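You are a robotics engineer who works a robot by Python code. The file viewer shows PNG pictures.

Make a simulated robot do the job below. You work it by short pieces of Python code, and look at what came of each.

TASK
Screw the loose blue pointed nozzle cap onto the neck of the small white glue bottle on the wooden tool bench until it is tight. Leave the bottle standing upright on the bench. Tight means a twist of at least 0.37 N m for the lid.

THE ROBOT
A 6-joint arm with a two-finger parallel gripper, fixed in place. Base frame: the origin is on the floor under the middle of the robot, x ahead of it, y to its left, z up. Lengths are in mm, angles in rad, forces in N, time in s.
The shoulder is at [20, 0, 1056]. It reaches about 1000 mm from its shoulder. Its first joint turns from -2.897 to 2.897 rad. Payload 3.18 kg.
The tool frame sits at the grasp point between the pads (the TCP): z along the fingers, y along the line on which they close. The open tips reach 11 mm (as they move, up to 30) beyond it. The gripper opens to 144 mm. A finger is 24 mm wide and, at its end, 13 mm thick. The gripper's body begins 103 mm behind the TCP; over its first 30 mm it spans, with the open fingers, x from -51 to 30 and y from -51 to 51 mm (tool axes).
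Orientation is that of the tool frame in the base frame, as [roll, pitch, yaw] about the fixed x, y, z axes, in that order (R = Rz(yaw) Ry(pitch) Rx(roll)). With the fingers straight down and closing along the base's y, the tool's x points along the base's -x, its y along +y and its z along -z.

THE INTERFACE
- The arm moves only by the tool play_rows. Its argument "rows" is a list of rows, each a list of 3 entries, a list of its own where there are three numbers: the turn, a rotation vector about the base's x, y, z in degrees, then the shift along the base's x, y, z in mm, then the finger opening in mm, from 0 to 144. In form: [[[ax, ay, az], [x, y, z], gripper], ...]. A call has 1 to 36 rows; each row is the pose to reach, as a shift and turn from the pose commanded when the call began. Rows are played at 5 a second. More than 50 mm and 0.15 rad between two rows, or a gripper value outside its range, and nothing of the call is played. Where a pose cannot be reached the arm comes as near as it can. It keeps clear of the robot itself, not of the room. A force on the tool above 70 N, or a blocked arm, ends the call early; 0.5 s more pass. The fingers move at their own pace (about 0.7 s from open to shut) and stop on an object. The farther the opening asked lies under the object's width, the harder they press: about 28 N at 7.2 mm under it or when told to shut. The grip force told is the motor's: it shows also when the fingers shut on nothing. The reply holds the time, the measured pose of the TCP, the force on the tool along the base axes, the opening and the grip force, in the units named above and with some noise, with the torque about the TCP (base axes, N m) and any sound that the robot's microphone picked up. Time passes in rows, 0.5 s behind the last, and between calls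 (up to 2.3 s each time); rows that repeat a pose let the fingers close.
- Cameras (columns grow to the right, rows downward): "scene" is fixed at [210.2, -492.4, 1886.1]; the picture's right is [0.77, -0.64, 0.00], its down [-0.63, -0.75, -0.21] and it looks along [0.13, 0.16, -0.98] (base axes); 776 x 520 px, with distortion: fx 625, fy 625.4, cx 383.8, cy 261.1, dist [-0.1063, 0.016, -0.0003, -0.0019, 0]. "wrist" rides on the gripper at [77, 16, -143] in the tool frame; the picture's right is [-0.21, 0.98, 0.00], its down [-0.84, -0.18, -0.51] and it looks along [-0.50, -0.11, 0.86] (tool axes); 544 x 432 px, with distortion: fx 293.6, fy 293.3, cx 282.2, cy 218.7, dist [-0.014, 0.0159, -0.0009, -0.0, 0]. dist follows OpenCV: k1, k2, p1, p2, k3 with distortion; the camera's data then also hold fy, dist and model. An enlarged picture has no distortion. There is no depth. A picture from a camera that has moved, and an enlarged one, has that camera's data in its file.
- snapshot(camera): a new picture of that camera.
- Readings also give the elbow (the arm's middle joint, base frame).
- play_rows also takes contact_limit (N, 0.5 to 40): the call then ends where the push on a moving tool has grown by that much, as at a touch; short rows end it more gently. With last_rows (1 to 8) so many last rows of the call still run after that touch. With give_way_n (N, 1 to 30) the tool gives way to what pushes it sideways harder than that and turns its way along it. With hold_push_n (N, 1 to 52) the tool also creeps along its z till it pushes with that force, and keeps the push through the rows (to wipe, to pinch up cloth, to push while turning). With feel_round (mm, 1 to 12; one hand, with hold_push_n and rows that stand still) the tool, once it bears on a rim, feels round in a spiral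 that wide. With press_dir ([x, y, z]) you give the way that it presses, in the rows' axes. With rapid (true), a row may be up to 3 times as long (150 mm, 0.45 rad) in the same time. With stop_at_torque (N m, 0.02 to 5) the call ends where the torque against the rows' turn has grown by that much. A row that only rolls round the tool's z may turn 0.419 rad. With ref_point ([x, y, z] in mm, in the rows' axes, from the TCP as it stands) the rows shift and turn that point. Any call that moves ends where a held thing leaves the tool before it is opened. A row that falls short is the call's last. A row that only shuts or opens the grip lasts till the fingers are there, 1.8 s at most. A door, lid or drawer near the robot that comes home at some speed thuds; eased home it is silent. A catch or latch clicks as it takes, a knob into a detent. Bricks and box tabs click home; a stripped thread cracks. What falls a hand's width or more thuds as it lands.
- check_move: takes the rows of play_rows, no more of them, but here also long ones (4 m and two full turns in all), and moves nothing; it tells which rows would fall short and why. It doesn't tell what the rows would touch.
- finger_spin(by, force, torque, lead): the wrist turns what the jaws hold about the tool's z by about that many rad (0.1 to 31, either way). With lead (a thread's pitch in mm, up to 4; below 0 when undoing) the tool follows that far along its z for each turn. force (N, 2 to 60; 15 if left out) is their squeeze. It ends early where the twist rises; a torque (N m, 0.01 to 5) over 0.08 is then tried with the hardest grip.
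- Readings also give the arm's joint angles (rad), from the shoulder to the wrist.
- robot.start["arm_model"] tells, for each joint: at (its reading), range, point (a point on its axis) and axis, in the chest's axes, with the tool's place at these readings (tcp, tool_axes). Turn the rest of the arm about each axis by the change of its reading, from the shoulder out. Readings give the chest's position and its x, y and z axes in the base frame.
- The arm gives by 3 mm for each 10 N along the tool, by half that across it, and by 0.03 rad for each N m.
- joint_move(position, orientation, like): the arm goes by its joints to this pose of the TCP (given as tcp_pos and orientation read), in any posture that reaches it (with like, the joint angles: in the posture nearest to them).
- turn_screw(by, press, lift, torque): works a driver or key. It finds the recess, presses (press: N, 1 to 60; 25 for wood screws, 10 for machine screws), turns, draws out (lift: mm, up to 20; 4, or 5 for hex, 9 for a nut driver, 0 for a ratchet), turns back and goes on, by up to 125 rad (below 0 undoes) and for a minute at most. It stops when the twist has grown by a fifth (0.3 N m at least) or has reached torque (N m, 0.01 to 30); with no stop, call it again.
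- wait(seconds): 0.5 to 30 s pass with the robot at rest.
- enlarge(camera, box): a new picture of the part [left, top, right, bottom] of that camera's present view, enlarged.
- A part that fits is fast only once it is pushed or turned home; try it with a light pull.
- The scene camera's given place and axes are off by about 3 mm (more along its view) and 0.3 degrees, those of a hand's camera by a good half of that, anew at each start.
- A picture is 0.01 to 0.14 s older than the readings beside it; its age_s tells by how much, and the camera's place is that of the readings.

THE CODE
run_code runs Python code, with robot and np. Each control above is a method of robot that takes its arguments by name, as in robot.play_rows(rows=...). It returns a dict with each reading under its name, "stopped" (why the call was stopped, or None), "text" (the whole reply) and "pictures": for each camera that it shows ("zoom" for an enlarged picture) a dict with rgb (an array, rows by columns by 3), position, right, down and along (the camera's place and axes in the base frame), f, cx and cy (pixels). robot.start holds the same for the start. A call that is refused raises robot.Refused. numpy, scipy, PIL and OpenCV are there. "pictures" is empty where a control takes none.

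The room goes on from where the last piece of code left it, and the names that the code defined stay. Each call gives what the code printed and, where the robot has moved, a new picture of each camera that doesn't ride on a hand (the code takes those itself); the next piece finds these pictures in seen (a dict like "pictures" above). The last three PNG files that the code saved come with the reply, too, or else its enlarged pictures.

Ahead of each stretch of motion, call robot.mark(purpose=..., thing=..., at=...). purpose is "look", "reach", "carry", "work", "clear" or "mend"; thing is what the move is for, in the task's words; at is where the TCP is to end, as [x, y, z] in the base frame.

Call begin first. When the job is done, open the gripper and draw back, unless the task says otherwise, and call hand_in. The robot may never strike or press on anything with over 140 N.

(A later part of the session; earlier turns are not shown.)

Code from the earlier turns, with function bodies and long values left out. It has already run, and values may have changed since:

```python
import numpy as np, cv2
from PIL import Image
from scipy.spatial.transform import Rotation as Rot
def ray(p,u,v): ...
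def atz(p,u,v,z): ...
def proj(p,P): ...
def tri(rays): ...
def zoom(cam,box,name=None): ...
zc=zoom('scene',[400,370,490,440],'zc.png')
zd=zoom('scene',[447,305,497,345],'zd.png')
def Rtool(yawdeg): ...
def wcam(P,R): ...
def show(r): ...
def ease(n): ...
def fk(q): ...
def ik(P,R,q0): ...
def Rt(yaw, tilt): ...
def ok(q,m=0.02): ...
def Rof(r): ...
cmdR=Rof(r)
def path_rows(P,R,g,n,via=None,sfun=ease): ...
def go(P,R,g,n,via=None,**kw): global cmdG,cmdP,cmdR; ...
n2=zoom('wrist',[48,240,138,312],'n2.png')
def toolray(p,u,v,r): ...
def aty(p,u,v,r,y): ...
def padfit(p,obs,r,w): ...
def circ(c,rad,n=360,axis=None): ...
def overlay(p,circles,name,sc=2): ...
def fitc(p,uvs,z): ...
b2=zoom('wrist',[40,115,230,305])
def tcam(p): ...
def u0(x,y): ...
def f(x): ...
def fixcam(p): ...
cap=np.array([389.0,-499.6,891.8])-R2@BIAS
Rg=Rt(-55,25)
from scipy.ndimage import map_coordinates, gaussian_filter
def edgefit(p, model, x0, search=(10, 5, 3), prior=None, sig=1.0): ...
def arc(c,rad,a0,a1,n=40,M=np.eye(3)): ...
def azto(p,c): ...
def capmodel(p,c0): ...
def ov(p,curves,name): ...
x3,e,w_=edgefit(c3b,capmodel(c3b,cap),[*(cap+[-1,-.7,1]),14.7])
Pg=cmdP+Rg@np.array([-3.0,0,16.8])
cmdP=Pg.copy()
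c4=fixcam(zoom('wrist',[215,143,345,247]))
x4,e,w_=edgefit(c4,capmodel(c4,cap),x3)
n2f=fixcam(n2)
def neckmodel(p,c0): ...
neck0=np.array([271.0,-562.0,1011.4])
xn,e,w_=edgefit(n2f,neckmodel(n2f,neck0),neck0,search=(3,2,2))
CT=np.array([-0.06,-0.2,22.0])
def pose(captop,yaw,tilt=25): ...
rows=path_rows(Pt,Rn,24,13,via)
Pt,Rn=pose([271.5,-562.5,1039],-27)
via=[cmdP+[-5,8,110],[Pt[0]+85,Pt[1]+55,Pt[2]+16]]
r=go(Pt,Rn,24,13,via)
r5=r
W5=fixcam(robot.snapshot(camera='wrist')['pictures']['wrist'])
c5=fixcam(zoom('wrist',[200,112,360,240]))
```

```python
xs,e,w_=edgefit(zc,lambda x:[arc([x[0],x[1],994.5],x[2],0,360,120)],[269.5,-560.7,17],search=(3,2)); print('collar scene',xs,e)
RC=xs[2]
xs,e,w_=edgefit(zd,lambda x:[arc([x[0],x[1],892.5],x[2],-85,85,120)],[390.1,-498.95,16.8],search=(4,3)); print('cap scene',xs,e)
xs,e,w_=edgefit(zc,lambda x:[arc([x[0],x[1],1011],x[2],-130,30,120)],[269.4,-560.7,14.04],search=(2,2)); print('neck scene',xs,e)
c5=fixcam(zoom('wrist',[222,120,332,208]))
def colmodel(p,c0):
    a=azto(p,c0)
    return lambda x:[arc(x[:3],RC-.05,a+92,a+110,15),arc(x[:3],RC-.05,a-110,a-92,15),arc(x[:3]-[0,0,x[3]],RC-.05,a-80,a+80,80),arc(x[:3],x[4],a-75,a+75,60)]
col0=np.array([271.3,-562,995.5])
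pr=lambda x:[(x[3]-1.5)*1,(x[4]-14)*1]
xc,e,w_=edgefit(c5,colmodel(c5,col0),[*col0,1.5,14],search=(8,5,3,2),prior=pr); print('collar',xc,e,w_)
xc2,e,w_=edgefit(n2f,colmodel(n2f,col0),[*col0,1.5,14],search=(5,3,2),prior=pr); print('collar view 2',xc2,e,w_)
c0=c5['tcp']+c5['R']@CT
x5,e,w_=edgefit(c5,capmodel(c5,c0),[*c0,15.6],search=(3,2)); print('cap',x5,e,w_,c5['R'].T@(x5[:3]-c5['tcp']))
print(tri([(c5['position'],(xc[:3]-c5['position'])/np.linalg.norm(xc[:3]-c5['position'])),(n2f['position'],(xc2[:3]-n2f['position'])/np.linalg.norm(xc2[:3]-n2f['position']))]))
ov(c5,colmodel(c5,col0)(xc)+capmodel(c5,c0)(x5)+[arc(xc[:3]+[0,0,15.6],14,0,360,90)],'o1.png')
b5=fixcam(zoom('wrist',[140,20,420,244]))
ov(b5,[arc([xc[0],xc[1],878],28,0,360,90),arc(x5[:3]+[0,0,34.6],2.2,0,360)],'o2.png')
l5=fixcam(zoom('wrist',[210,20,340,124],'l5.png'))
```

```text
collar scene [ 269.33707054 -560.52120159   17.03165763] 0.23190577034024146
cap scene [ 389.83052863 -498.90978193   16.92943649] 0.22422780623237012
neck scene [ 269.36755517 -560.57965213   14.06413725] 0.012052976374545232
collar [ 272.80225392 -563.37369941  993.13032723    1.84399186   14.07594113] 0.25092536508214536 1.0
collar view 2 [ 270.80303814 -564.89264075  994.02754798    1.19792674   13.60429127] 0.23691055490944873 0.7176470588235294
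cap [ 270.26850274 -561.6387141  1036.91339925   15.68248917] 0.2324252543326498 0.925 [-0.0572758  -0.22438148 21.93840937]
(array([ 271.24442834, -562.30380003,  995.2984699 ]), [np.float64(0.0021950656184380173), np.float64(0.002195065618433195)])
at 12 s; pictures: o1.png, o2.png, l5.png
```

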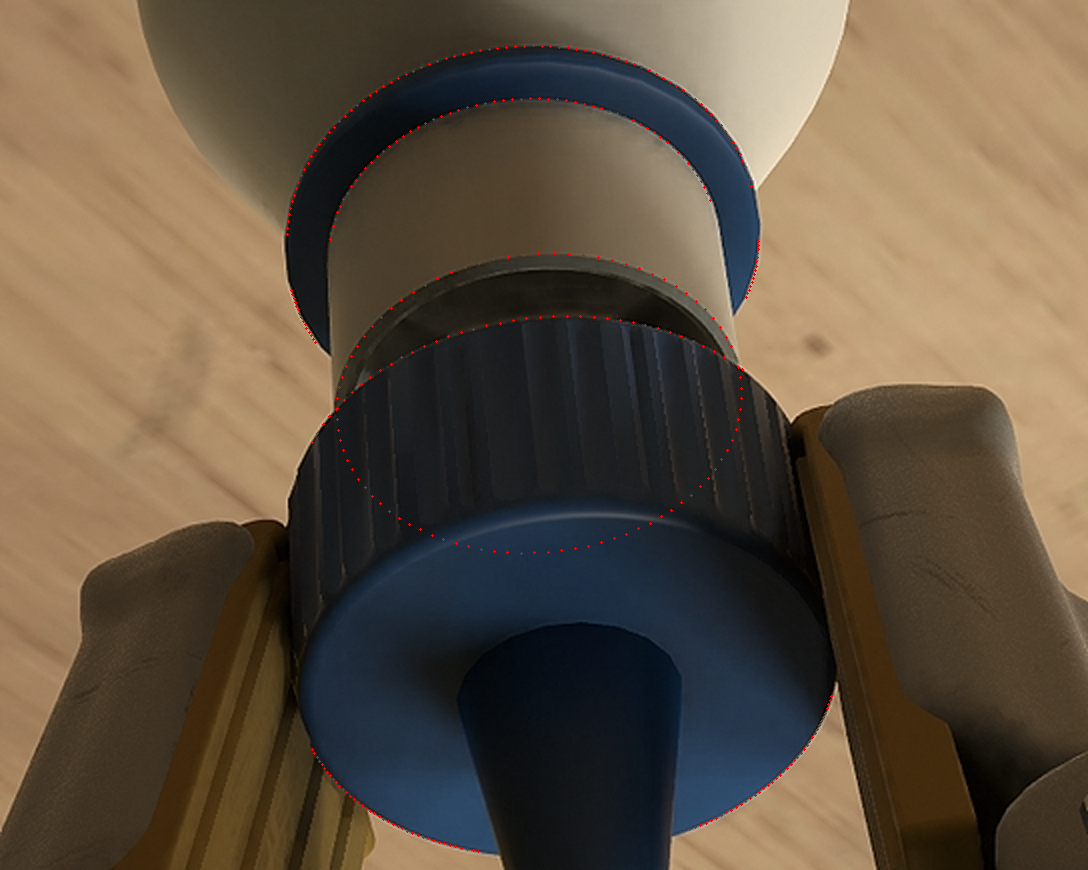

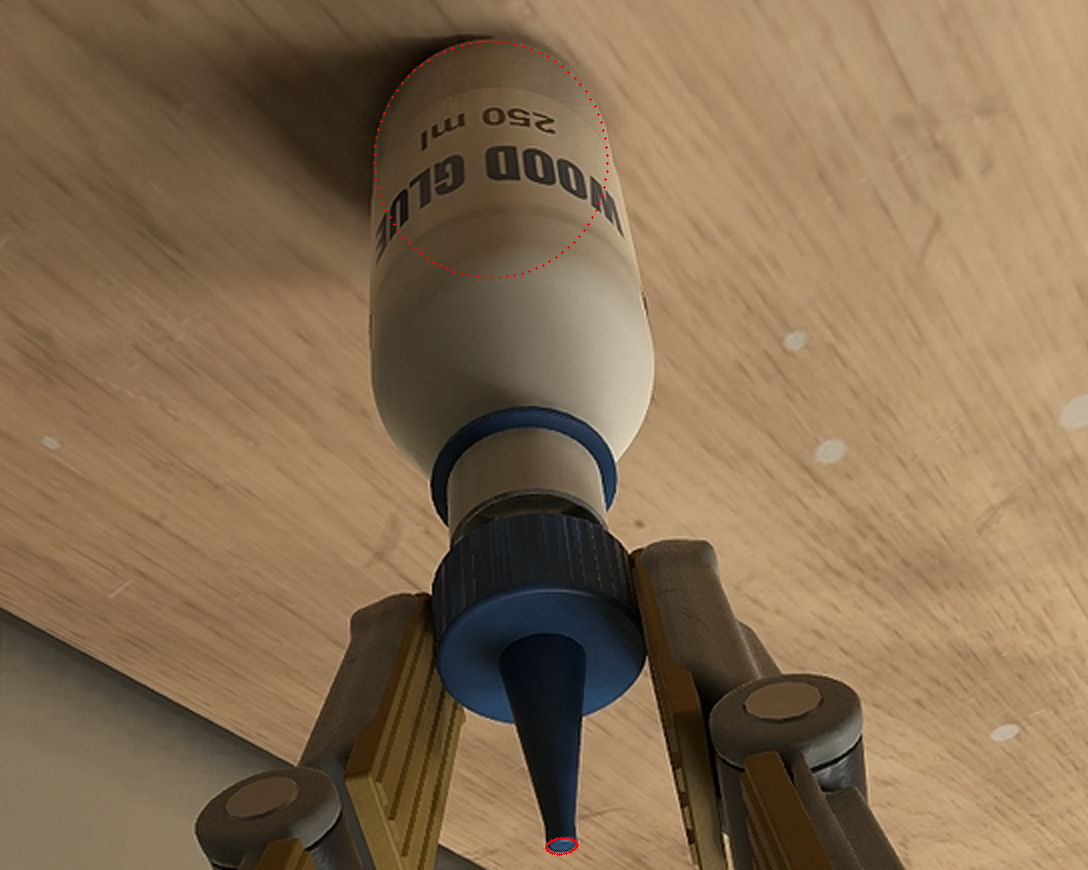

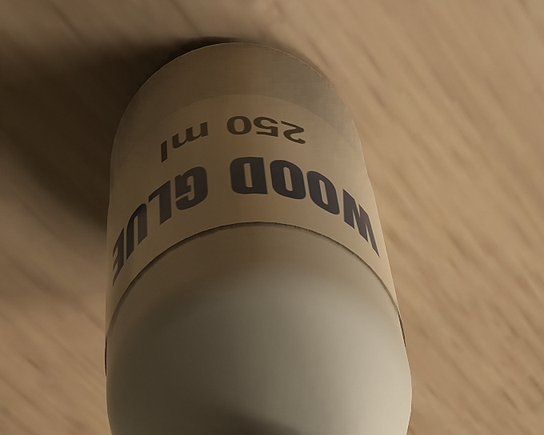

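```python
ctop=cmdP+cmdR@CT+[1.3,-0.9,-8.5]
P,R=pose(ctop,-24)
r=go(P,R,24,3); r6=r
def measure(name='o1.png',col=None,capc=None):
    p=fixcam(zoom('wrist',[222,126,332,214]))
    col=np.array(xc[:3] if col is None else col)
    a,e,w_=edgefit(p,colmodel(p,col),[*col,1.8,14.07],search=(8,5,3,2),prior=lambda x:[(x[3]-1.84)*20,(x[4]-14.07)*20]); print('collar',a.round(2),round(e,2),w_)
    c0=p['tcp']+p['R']@CT if capc is None else np.array(capc)
    b,e,w_=edgefit(p,capmodel(p,c0),[*c0,15.6],search=(4,3,2)); print('cap',b.round(2),round(e,2),w_,'in tool',(p['R'].T@(b[:3]-p['tcp'])).round(2))
    print('collar-cap',(a[:3]-b[:3]).round(2))
    ov(p,colmodel(p,col)(a)+capmodel(p,c0)(b),name); return p,a,b
c6,a6,b6=measure()
```

```text
time: 13.3
tcp_pos: [263.0, -558.0, 1049.4]
orientation: [-3.136, 0.433, 2.72]
wrist_force: [-0.1, -0.4, 0.3]
moment: [-0.02, 0.01, 0.02]
gripper_width: 33.1
grip_force: 24.2
joint angles: [1.3, 0.456, 0.0, 1.538, 0.421, 0.902, -1.103]
elbow: [76.3, -199.7, 1392.6]
joints allow a turn about the tool's z of: [4.014, -1.92]
chest position: [1.0, -0.3, 1057.4]
chest axes: [[1.0, 0.0, 0.0], [0.0, 1.0, 0.0], [0.0, 0.0, 1.0]]
err [-1.3  1.4 -1. ] [-0.19  0.29 -0.29]
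collar [ 273.91 -562.43  994.25    1.84   14.08] 0.2 0.9941176470588236
cap [ 272.25 -561.06 1029.85   15.6 ] 0.07 0.9833333333333333 in tool [ 0.03 -0.23 21.84]
collar-cap [  1.66  -1.37 -35.6 ]
at 13 s; pictures: scene, o1.png
```

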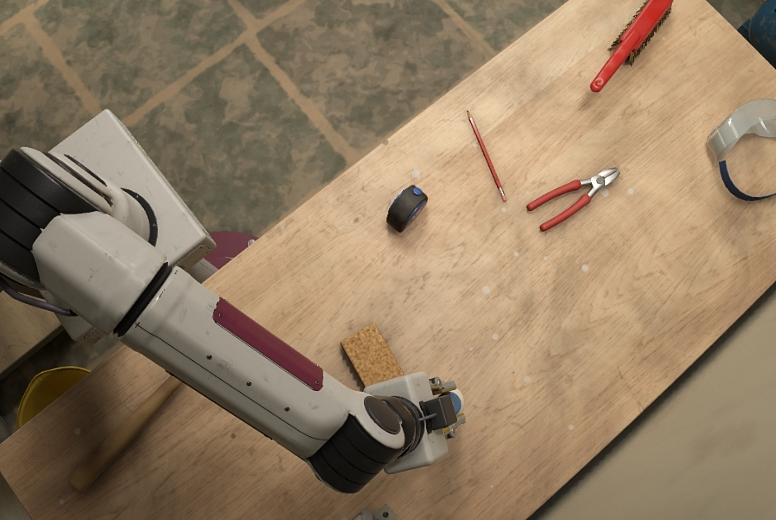

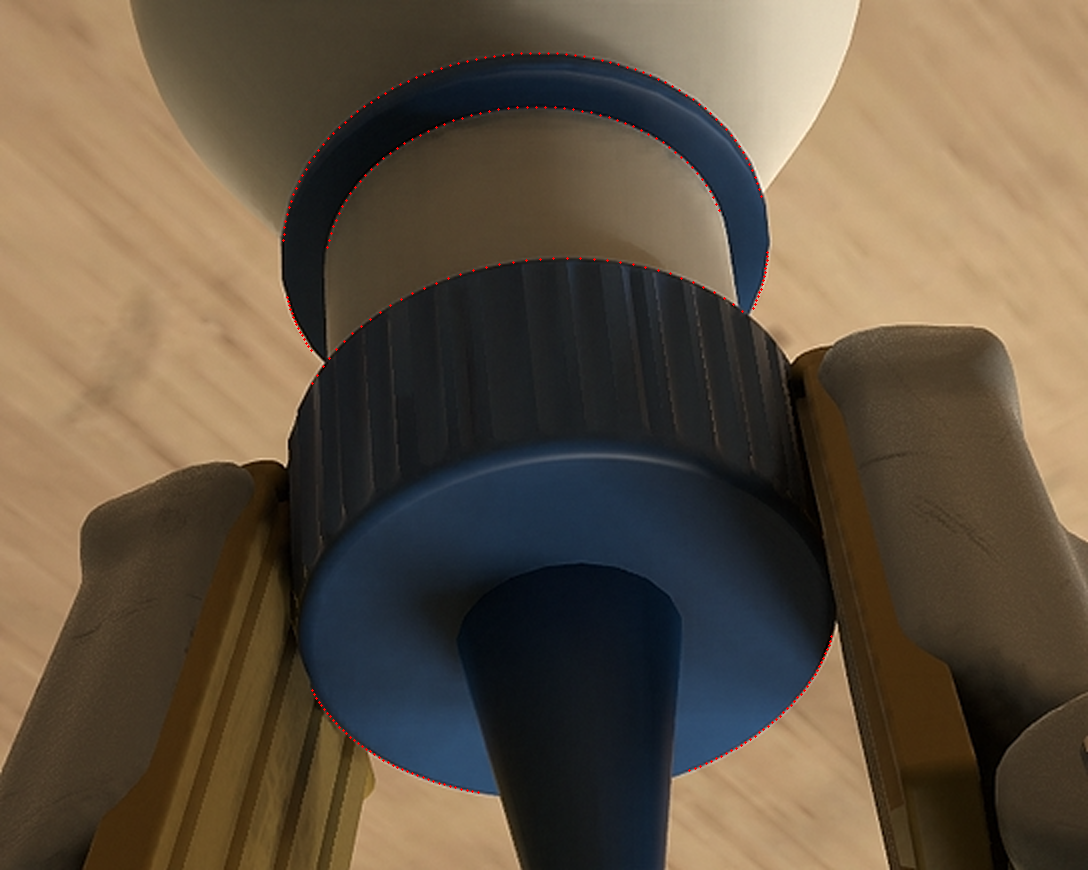

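```python
rows=[[[0,0,0],[0.4,-0.7,-2.],24.]]+[[[0,0,0],[0.4,-0.7,-float(d)],24.] for d in (5,8,10,12,14,16,18)]
r=robot.play_rows(rows=rows,contact_limit=4); show(r); r7=r
c7,a7,b7=measure()
```

```text
time: 14.6
tcp_pos: [263.7, -558.1, 1044.4]
orientation: [-3.136, 0.433, 2.72]
wrist_force: [-0.1, 0.2, 0.3]
moment: [-0.01, 0.01, -0.01]
gripper_width: 33.1
grip_force: 23.6
joint angles: [1.299, 0.461, 0.0, 1.539, 0.422, 0.894, -1.103]
elbow: [75.6, -200.8, 1390.1]
joints allow a turn about the tool's z of: [4.014, -1.92]
chest position: [1.0, -0.3, 1057.4]
chest axes: [[1.0, 0.0, 0.0], [0.0, 1.0, 0.0], [0.0, 0.0, 1.0]]
stopped in row 4: the force on the tool changed by as much as was asked; the commanded pose now lies on the row's line, as far along as the tool got
collar [ 272.96 -563.14  993.91    1.84   14.08] 0.25 0.9941176470588236
cap [ 272.64 -562.76 1025.28   15.63] 0.08 0.9666666666666667 in tool [-0.06 -0.25 21.92]
collar-cap [  0.32  -0.38 -31.37]
at 15 s; pictures: scene, o1.png
```

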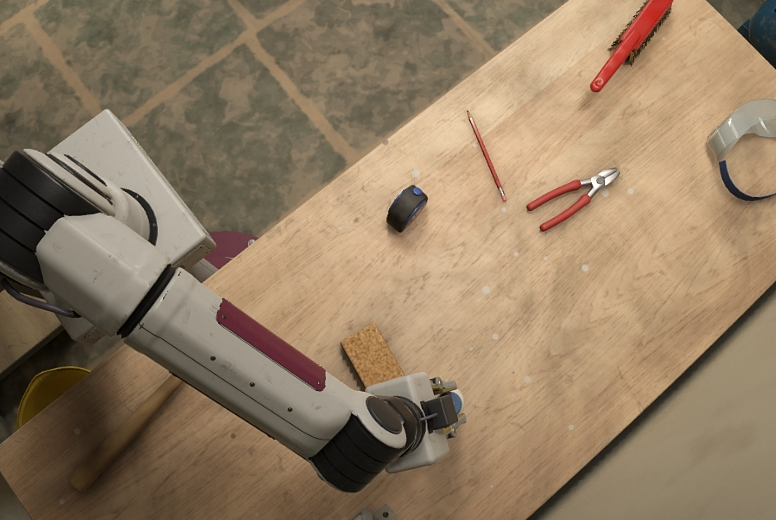

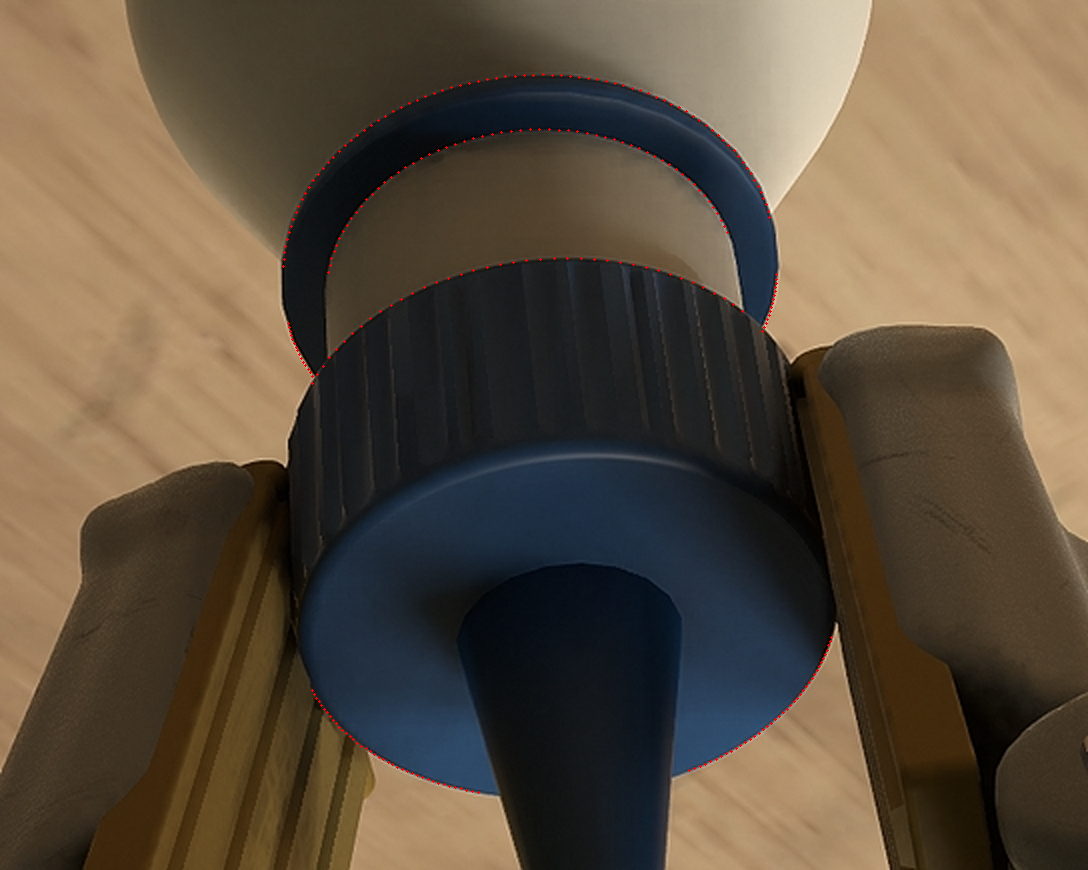

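```python
s7=zoom('scene',[420,380,492,428],'s7.png')
ov(s7,[arc([269.37,-560.58,1025.5],16.93,0,360,90),arc([269.37,-560.58,963],28.3,0,360,90)],'o1.png')
```

```text
at 15 s; pictures: s7.png, o1.png
```

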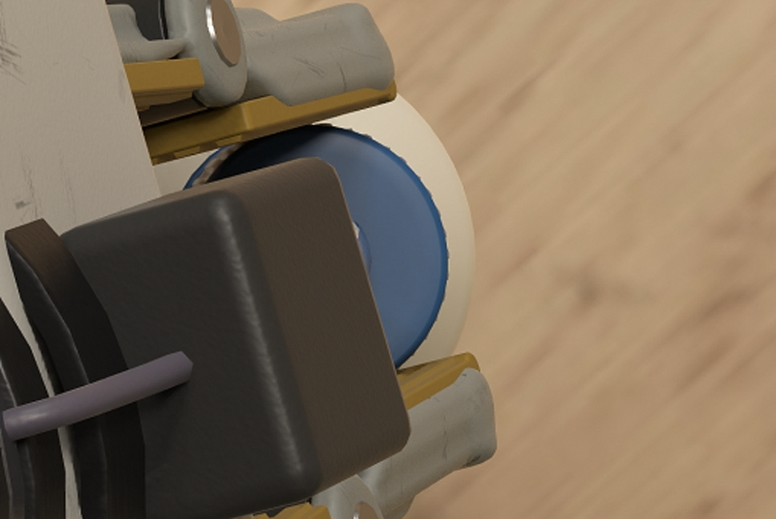

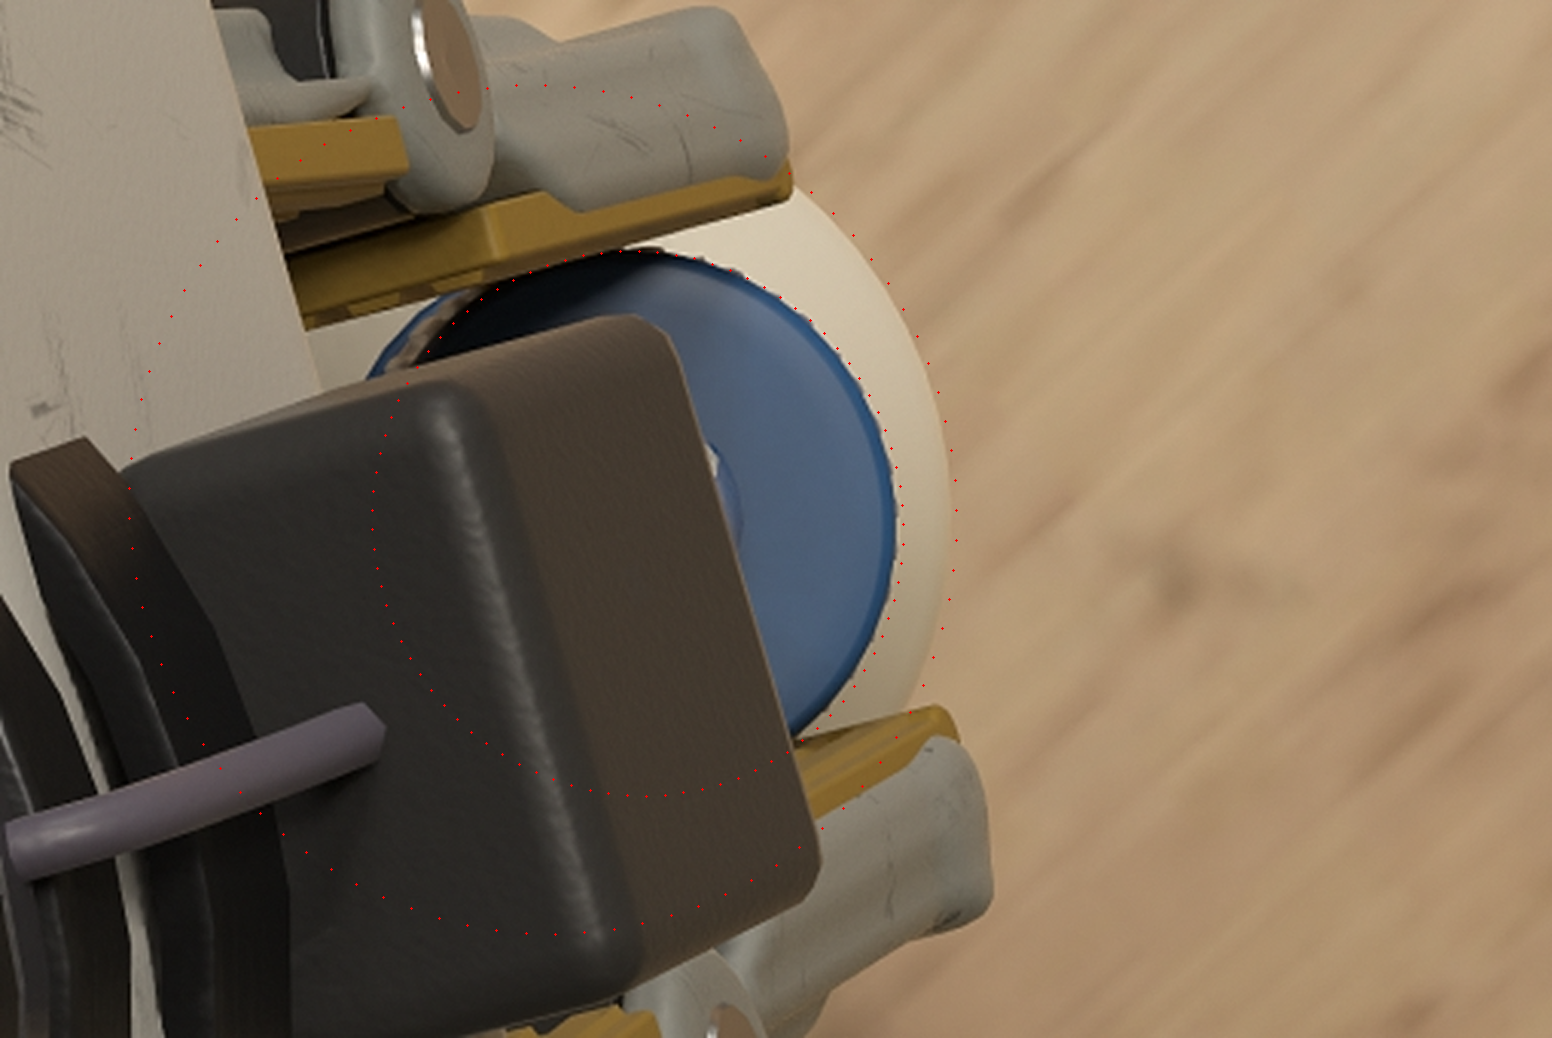

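```python
xs,e,w_=edgefit(s7,lambda x:[arc([x[0],x[1],1025.5],16.93,-85,50,120)],[269.1,-560.3],search=(4,3)); print('cap scene',xs,e)
xs,e,w_=edgefit(s7,lambda x:[arc([x[0],x[1],1025.5],x[2],-85,50,120)],[269.1,-560.3,16.9],search=(4,3)); print('cap scene',xs,e)
xb,e,w_=edgefit(zc,lambda x:[arc([269.37,-560.58,963],x[0],-65,10,120)],[28.0],search=(4,3)); print('body before',xb,e)
xb,e,w_=edgefit(s7,lambda x:[arc([269.37,-560.58,963],x[0],-65,10,120)],[28.0],search=(4,3)); print('body now',xb,e)
xb,e,w_=edgefit(zc,lambda x:[arc([x[0],x[1],963],27.85,-65,10,120)],[269.37,-560.58],search=(4,3)); print('body before',xb,e)
xb,e,w_=edgefit(s7,lambda x:[arc([x[0],x[1],963],27.85,-65,10,120)],[269.37,-560.58],search=(4,3)); print('body now',xb,e)
for rr in (r5,r6,r7): print(fk(rr['joint angles'])[0].round(1),rr['tcp_pos'])
print(cmdP)
```

```text
cap scene [ 269.12198841 -560.13230187] 0.2708052698838391
cap scene [ 269.19305721 -560.15716811   16.86894763] 0.27063059248664895
body before [27.88870277] 0.21702772720367153
body now [27.8718636] 0.23420891345125439
body before [ 269.43295147 -560.52392563] 0.1295199121071221
body now [ 269.41658842 -560.54042307] 0.02103861481339738
[ 263.4 -557.9 1059. ] [262.2, -557.2, 1057.2]
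[ 264.3 -557.9 1049.1] [263.0, -558.0, 1049.4]
[ 265.  -559.3 1046.2] [263.7, -558.1, 1044.4]
[ 264.33788827 -559.41349787 1050.41341422]
at 15 s; pictures: none, as the robot has not moved
```

```python
def lean(yaw): return np.array([np.cos(np.radians(yaw)),np.sin(np.radians(yaw)),0])
def prof(n,k=2):
    v=np.minimum(np.minimum(np.arange(1,n+1),np.arange(n,0,-1)),k+.5).astype(float); return np.cumsum(v)/v.sum()
yaw=-24.
sh=np.array([0.2,-0.45,0])+0.3*lean(yaw)
ref=Rt(yaw,25)@CT-0.3*lean(yaw)
rows=[[[0,0,0],sh.tolist(),24.]]*2+[[[0,0,float(-84*s)],sh.tolist(),24.] for s in prof(13)]
print(robot.check_move(rows=rows,ref_point=ref.tolist())['text'])
robot.mark(purpose='work',thing='blue nozzle cap',at=pose([272,-563,1024],-108)[0].tolist())
r=robot.play_rows(rows=rows,ref_point=ref.tolist(),hold_push_n=7,press_dir=[0,0,-1],stop_at_torque=0.2); show(r); r8=r
c8,a8,b8=measure()
l8=fixcam(zoom('wrist',[170,20,390,196],'l8.png'))
```

```text
every row is in reach
time: 18.1
tcp_pos: [276.8, -554.2, 1035.2]
orientation: [3.141, 0.437, 1.261]
wrist_force: [-2.2, 0.5, 6.3]
moment: [0.04, 0.07, 0.07]
gripper_width: 33.1
grip_force: 24.0
joint angles: [0.993, 0.475, 0.0, 1.548, -0.442, 0.881, 1.133]
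elbow: [137.6, -178.9, 1386.2]
joints allow a turn about the tool's z of: [1.745, -4.014]
chest position: [0.9, -0.2, 1057.4]
chest axes: [[1.0, 0.0, 0.0001], [0.0, 1.0, -0.0001], [-0.0001, 0.0001, 1.0]]
collar [ 270.84 -567.71  987.94    1.81   14.95] 0.51 0.31176470588235294
cap [ 271.54 -564.34 1015.12   15.61] 0.2 0.975 in tool [ 0.13 -0.2  21.9 ]
collar-cap [ -0.7   -3.38 -27.18]
at 18 s; pictures: scene, o1.png, l8.png
```

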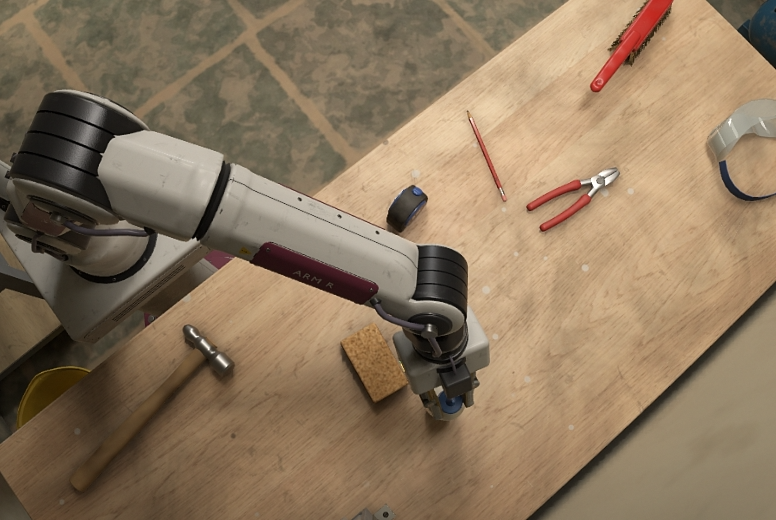

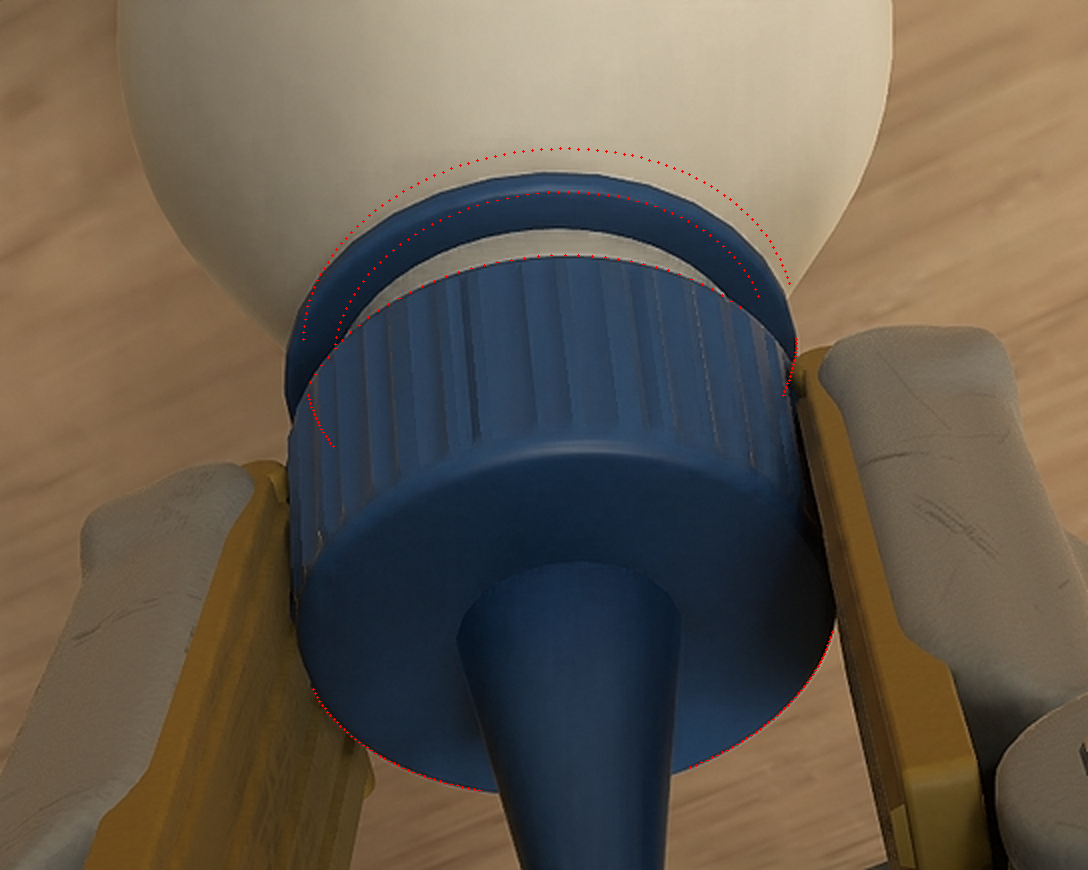

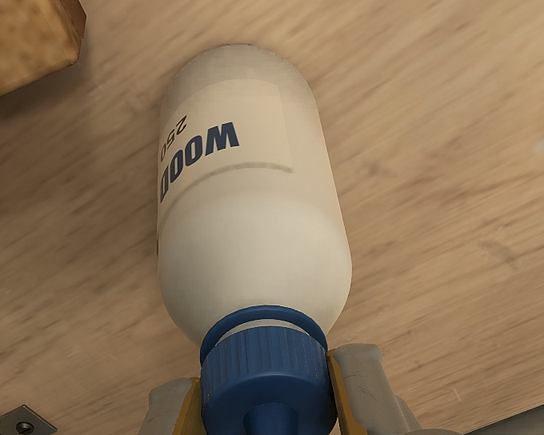

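```python
def colmodel2(p,c0):
    a=azto(p,c0)
    return lambda x:[arc(x[:3]-[0,0,1.84],RC-.05,a-70,a+70,80)]
def measure(name='o1.png',capc=None):
    p=fixcam(zoom('wrist',[222,126,332,214]))
    c0=p['tcp']+p['R']@CT if capc is None else np.array(capc)
    b,e,w_=edgefit(p,capmodel(p,c0),[*c0,15.6],search=(6,3,2),prior=lambda x:[(x[3]-15.6)*5]); print('cap',b.round(2),round(e,2),round(w_,2),'in tool',(p['R'].T@(b[:3]-p['tcp'])).round(2))
    # collar: first blue->white edge going down the axis
    az=azto(p,b[:3]); img=p['rgb'].astype(float); bl=img[...,2]-img[...,0]
    ds=np.arange(30,15,-.1); sc=[]
    for d in ds:
        uv=proj(p,arc(b[:3]-[0,0,d],RC-.05,az-25,az+25)); sc.append(np.mean(map_coordinates(bl,[uv[:,1],uv[:,0]],order=1)>5))
    d=ds[np.argmax(np.array(sc)>.5)]
    print('gap to collar',round(d-1.84-15.6,2))
    ov(p,[arc(b[:3]-[0,0,d],RC-.05,az-70,az+70,80)]+capmodel(p,c0)(b),name); return p,b
def unwrap(p,c):
    an=np.radians(np.arange(0,360,.5)); zs=np.arange(960,885,-.25)
    A,Z=np.meshgrid(an,zs); P=np.stack([c[0]+28.3*np.cos(A),c[1]+28.3*np.sin(A),Z],-1)
    uv=proj(p,P.reshape(-1,3)).reshape(*A.shape,2).astype(np.float32)
    im=cv2.remap(p['rgb'],uv[...,0],uv[...,1],cv2.INTER_LINEAR)
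    vis=np.cos(A-np.radians(azto(p,[c[0],c[1],0])))>np.cos(np.radians(68)); im[~vis]=0
    return im
c8,b8=measure()
U0=unwrap(fixcam(b2),[271.2,-562.3]);U5=unwrap(l5,[271.9,-562.8]);U8=unwrap(l8,b8)
Image.fromarray(np.vstack([U0,U5,U8])).save('u.png')
s8=zoom('scene',[412,380,484,428])
ov(s8,[arc([269.37,-560.58,1015.5],16.93,0,360,90),arc([269.42,-560.53,963],27.85,0,360,90)],'o2.png')
```

```text
cap [ 271.56 -564.29 1015.16   15.59] 0.21 0.98 in tool [ 0.15 -0.19 21.85]
gap to collar 5.36
at 18 s; pictures: o1.png, u.png, o2.png
```

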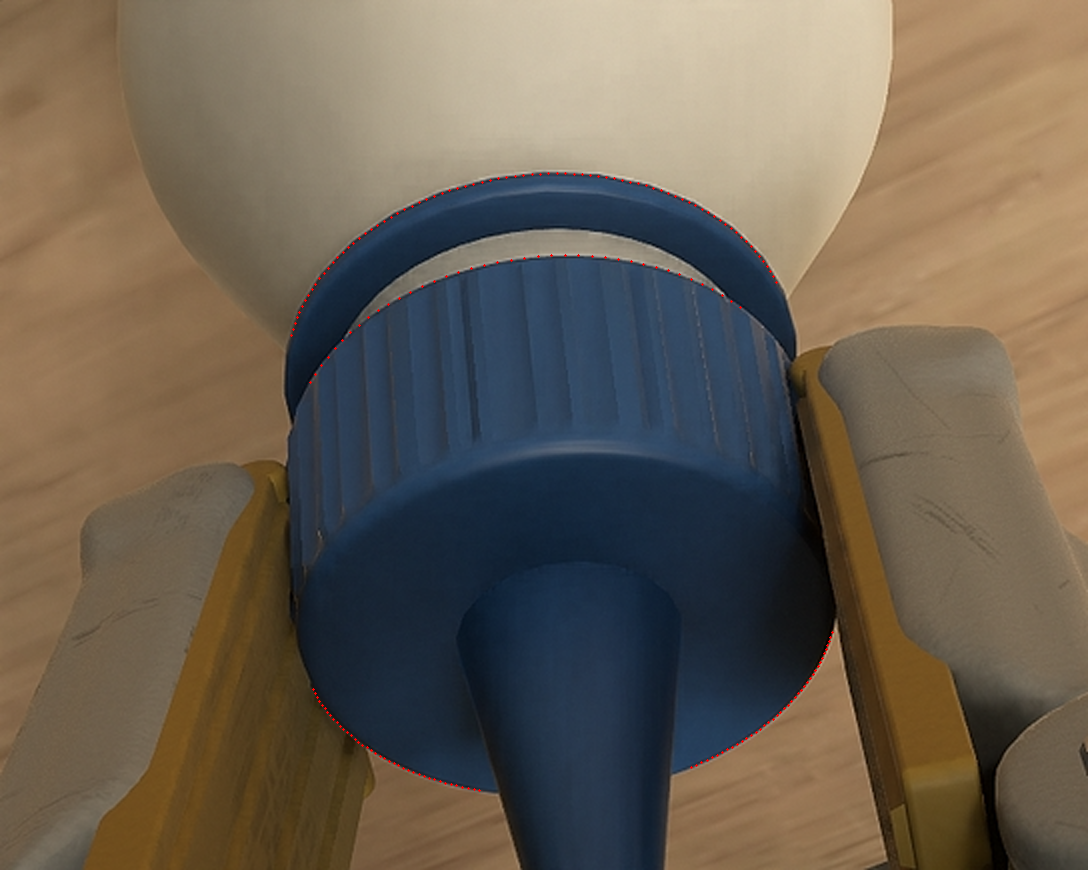

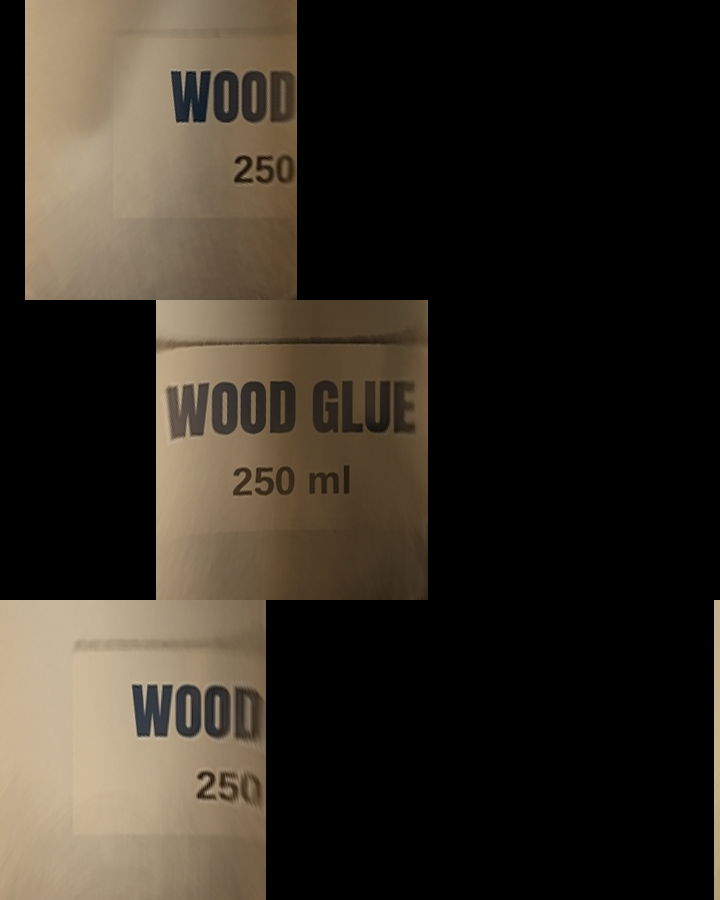

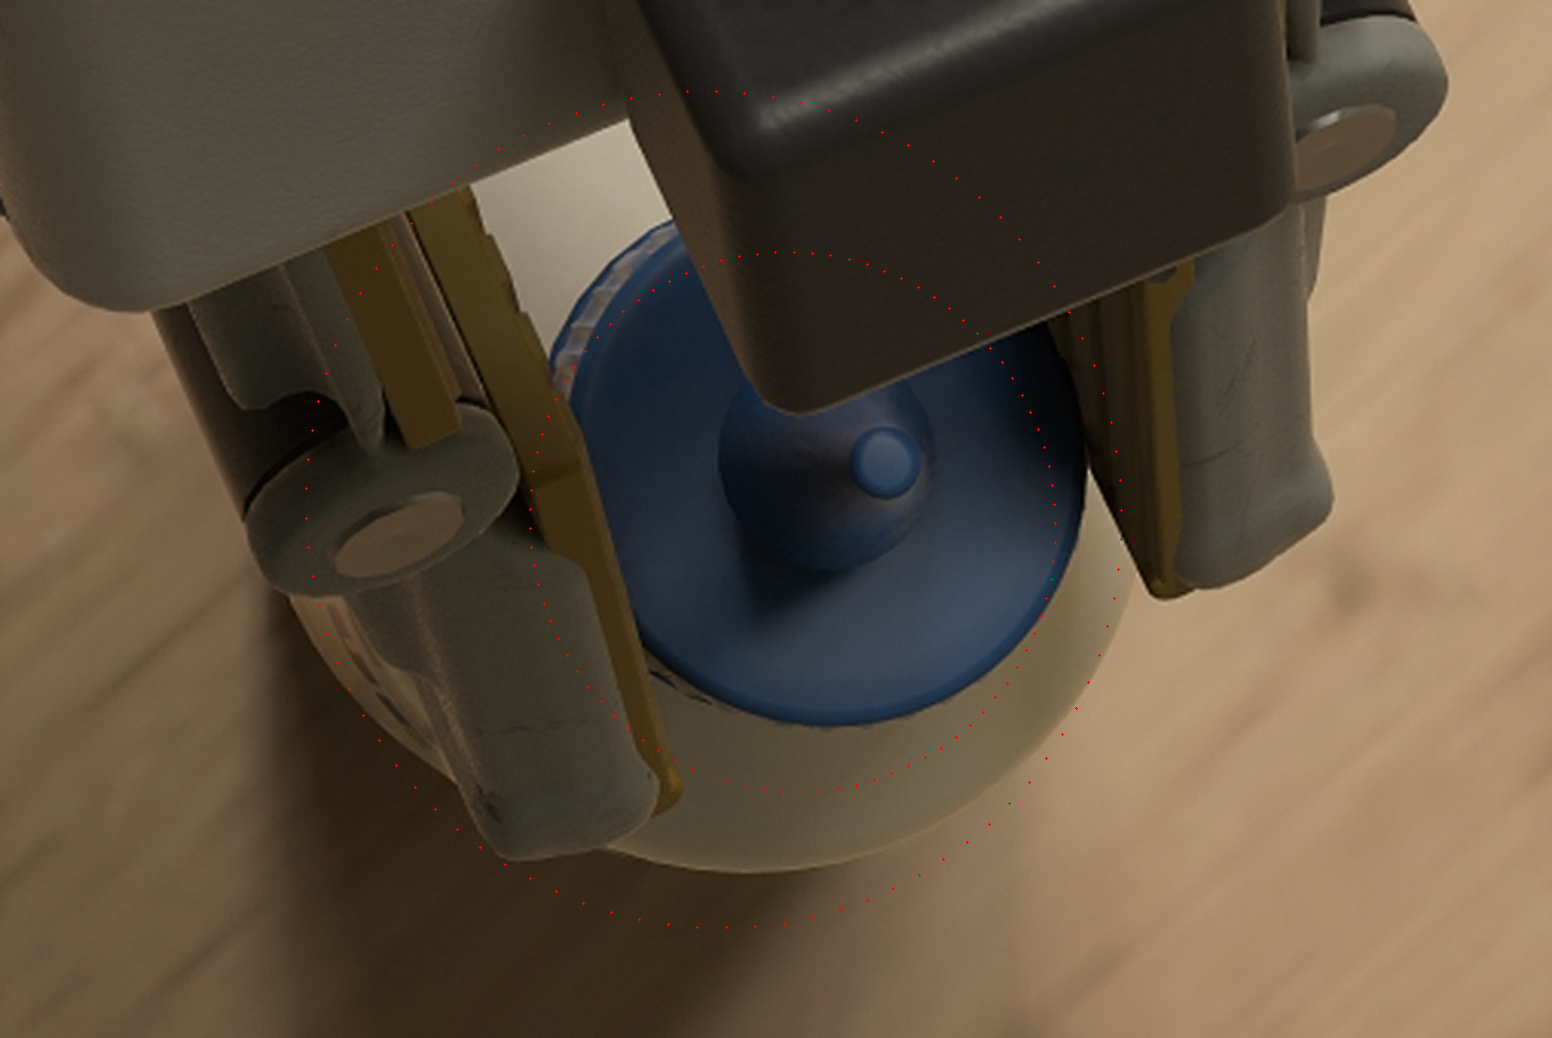

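```python
xs8,e,w_=edgefit(s8,lambda x:[arc([x[0],x[1],1015.5],16.93,-150,-45,120)],[273.6,-558.8],search=(6,4,3)); print('cap scene',xs8,e)
xt8,e,w_=edgefit(s8,lambda x:[arc([x[0],x[1],1050],2.2,0,360,60)],atz(s8,443,231,1050)[:2],search=(3,2)); print('tip scene',xt8,e)
xb0,e,w_=edgefit(zc,lambda x:[arc([x[0],x[1],963],27.85,-125,-55,120)],[269.37,-560.58],search=(4,3)); print('body before',xb0,e)
xb8,e,w_=edgefit(s8,lambda x:[arc([x[0],x[1],963],27.85,-125,-55,120)],[272.8,-558.6],search=(6,4,3)); print('body now',xb8,e)
ov(s8,[arc([*xs8,1015.5],16.93,0,360,90),arc([*xb8,963],27.85,0,360,90),arc([*xt8,1050],2.2,0,360,30)],'o2.png')
print('base',xb8+(xb8-xs8)*(963-877)/52.5)
print(fk(r8['joint angles'])[0],c8['tcp'],r8['tcp_pos'])
```

```text
cap scene [ 273.58217645 -558.88454604] 0.007845634183804115
tip scene [ 273.64471524 -558.89465597] 0.1252455417343692
body before [ 269.30853145 -560.60437918] 0.25286837626853925
body now [ 273.5571712  -558.92021202] 0.5063408305085395
base [ 273.51621023 -558.97863629]
[ 277.74141677 -554.74079485 1036.41517505] [ 274.56457024 -555.6509512  1035.00163428] [276.8, -554.2, 1035.2]
at 18 s; pictures: o2.png
```

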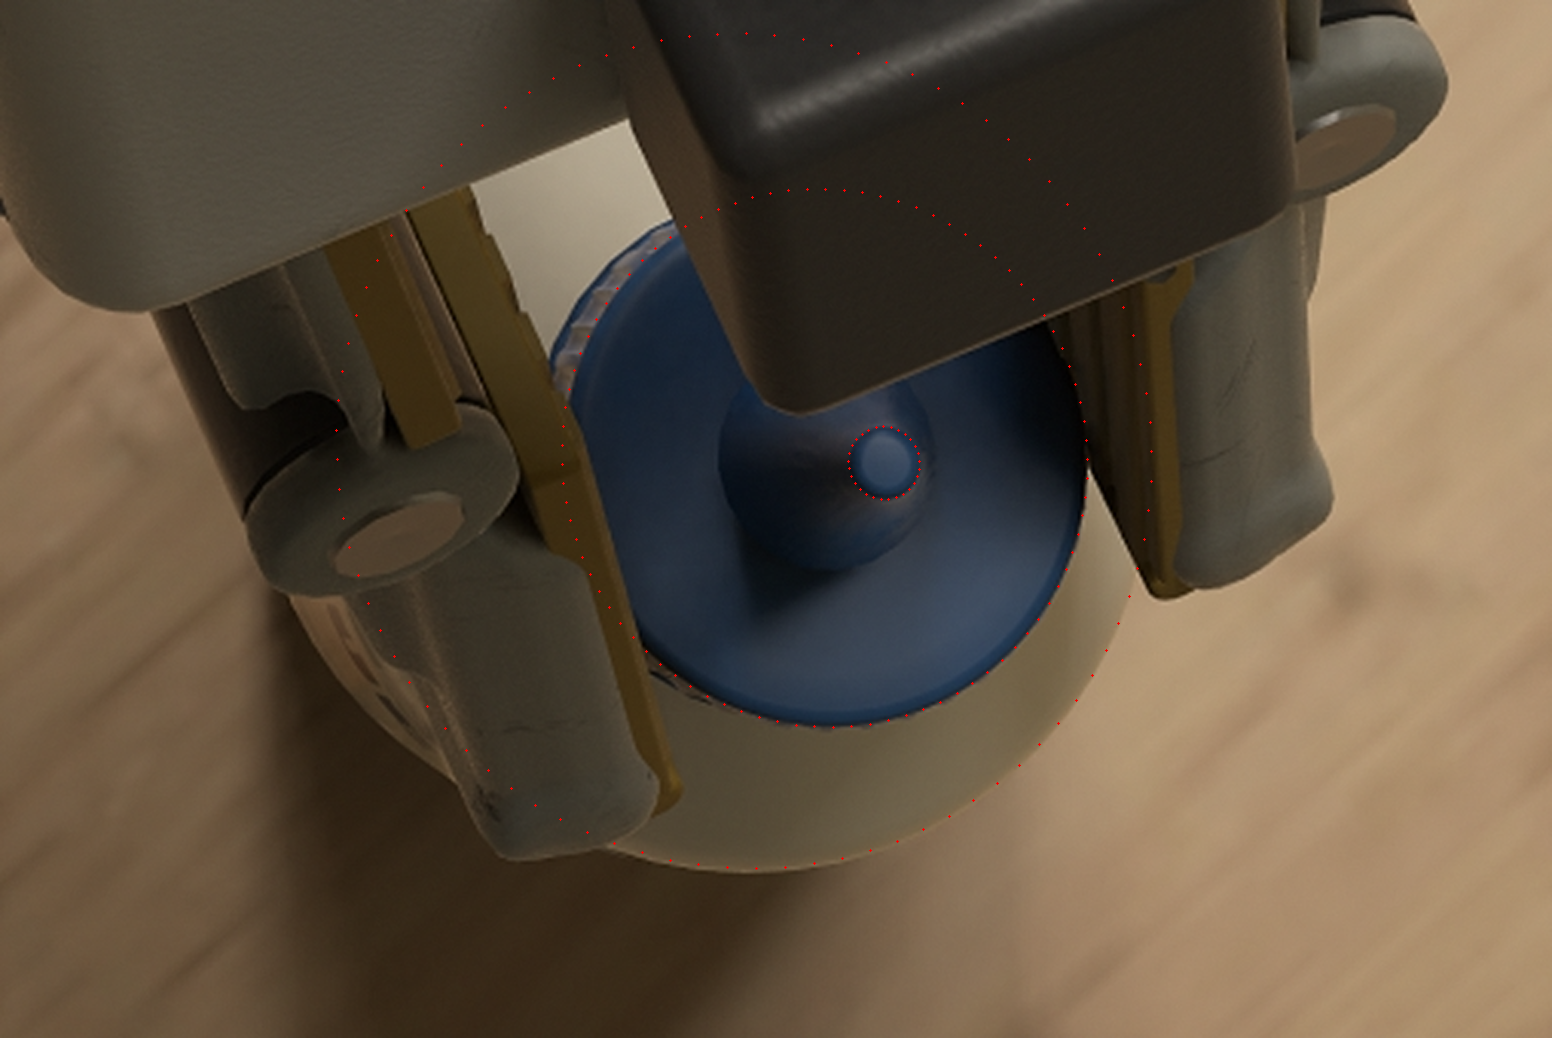

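```python
W8=robot.snapshot(camera='wrist')['pictures']['wrist']
Image.fromarray(W8['rgb']).resize((1088,864),Image.LANCZOS).rotate(180).save('w8.png')
v8=zoom('wrist',[0,110,230,294]); Image.fromarray(v8['rgb']).resize((1088,870),Image.LANCZOS).rotate(180).save('v8.png')
```

```text
at 18 s; pictures: w8.png, v8.png
```

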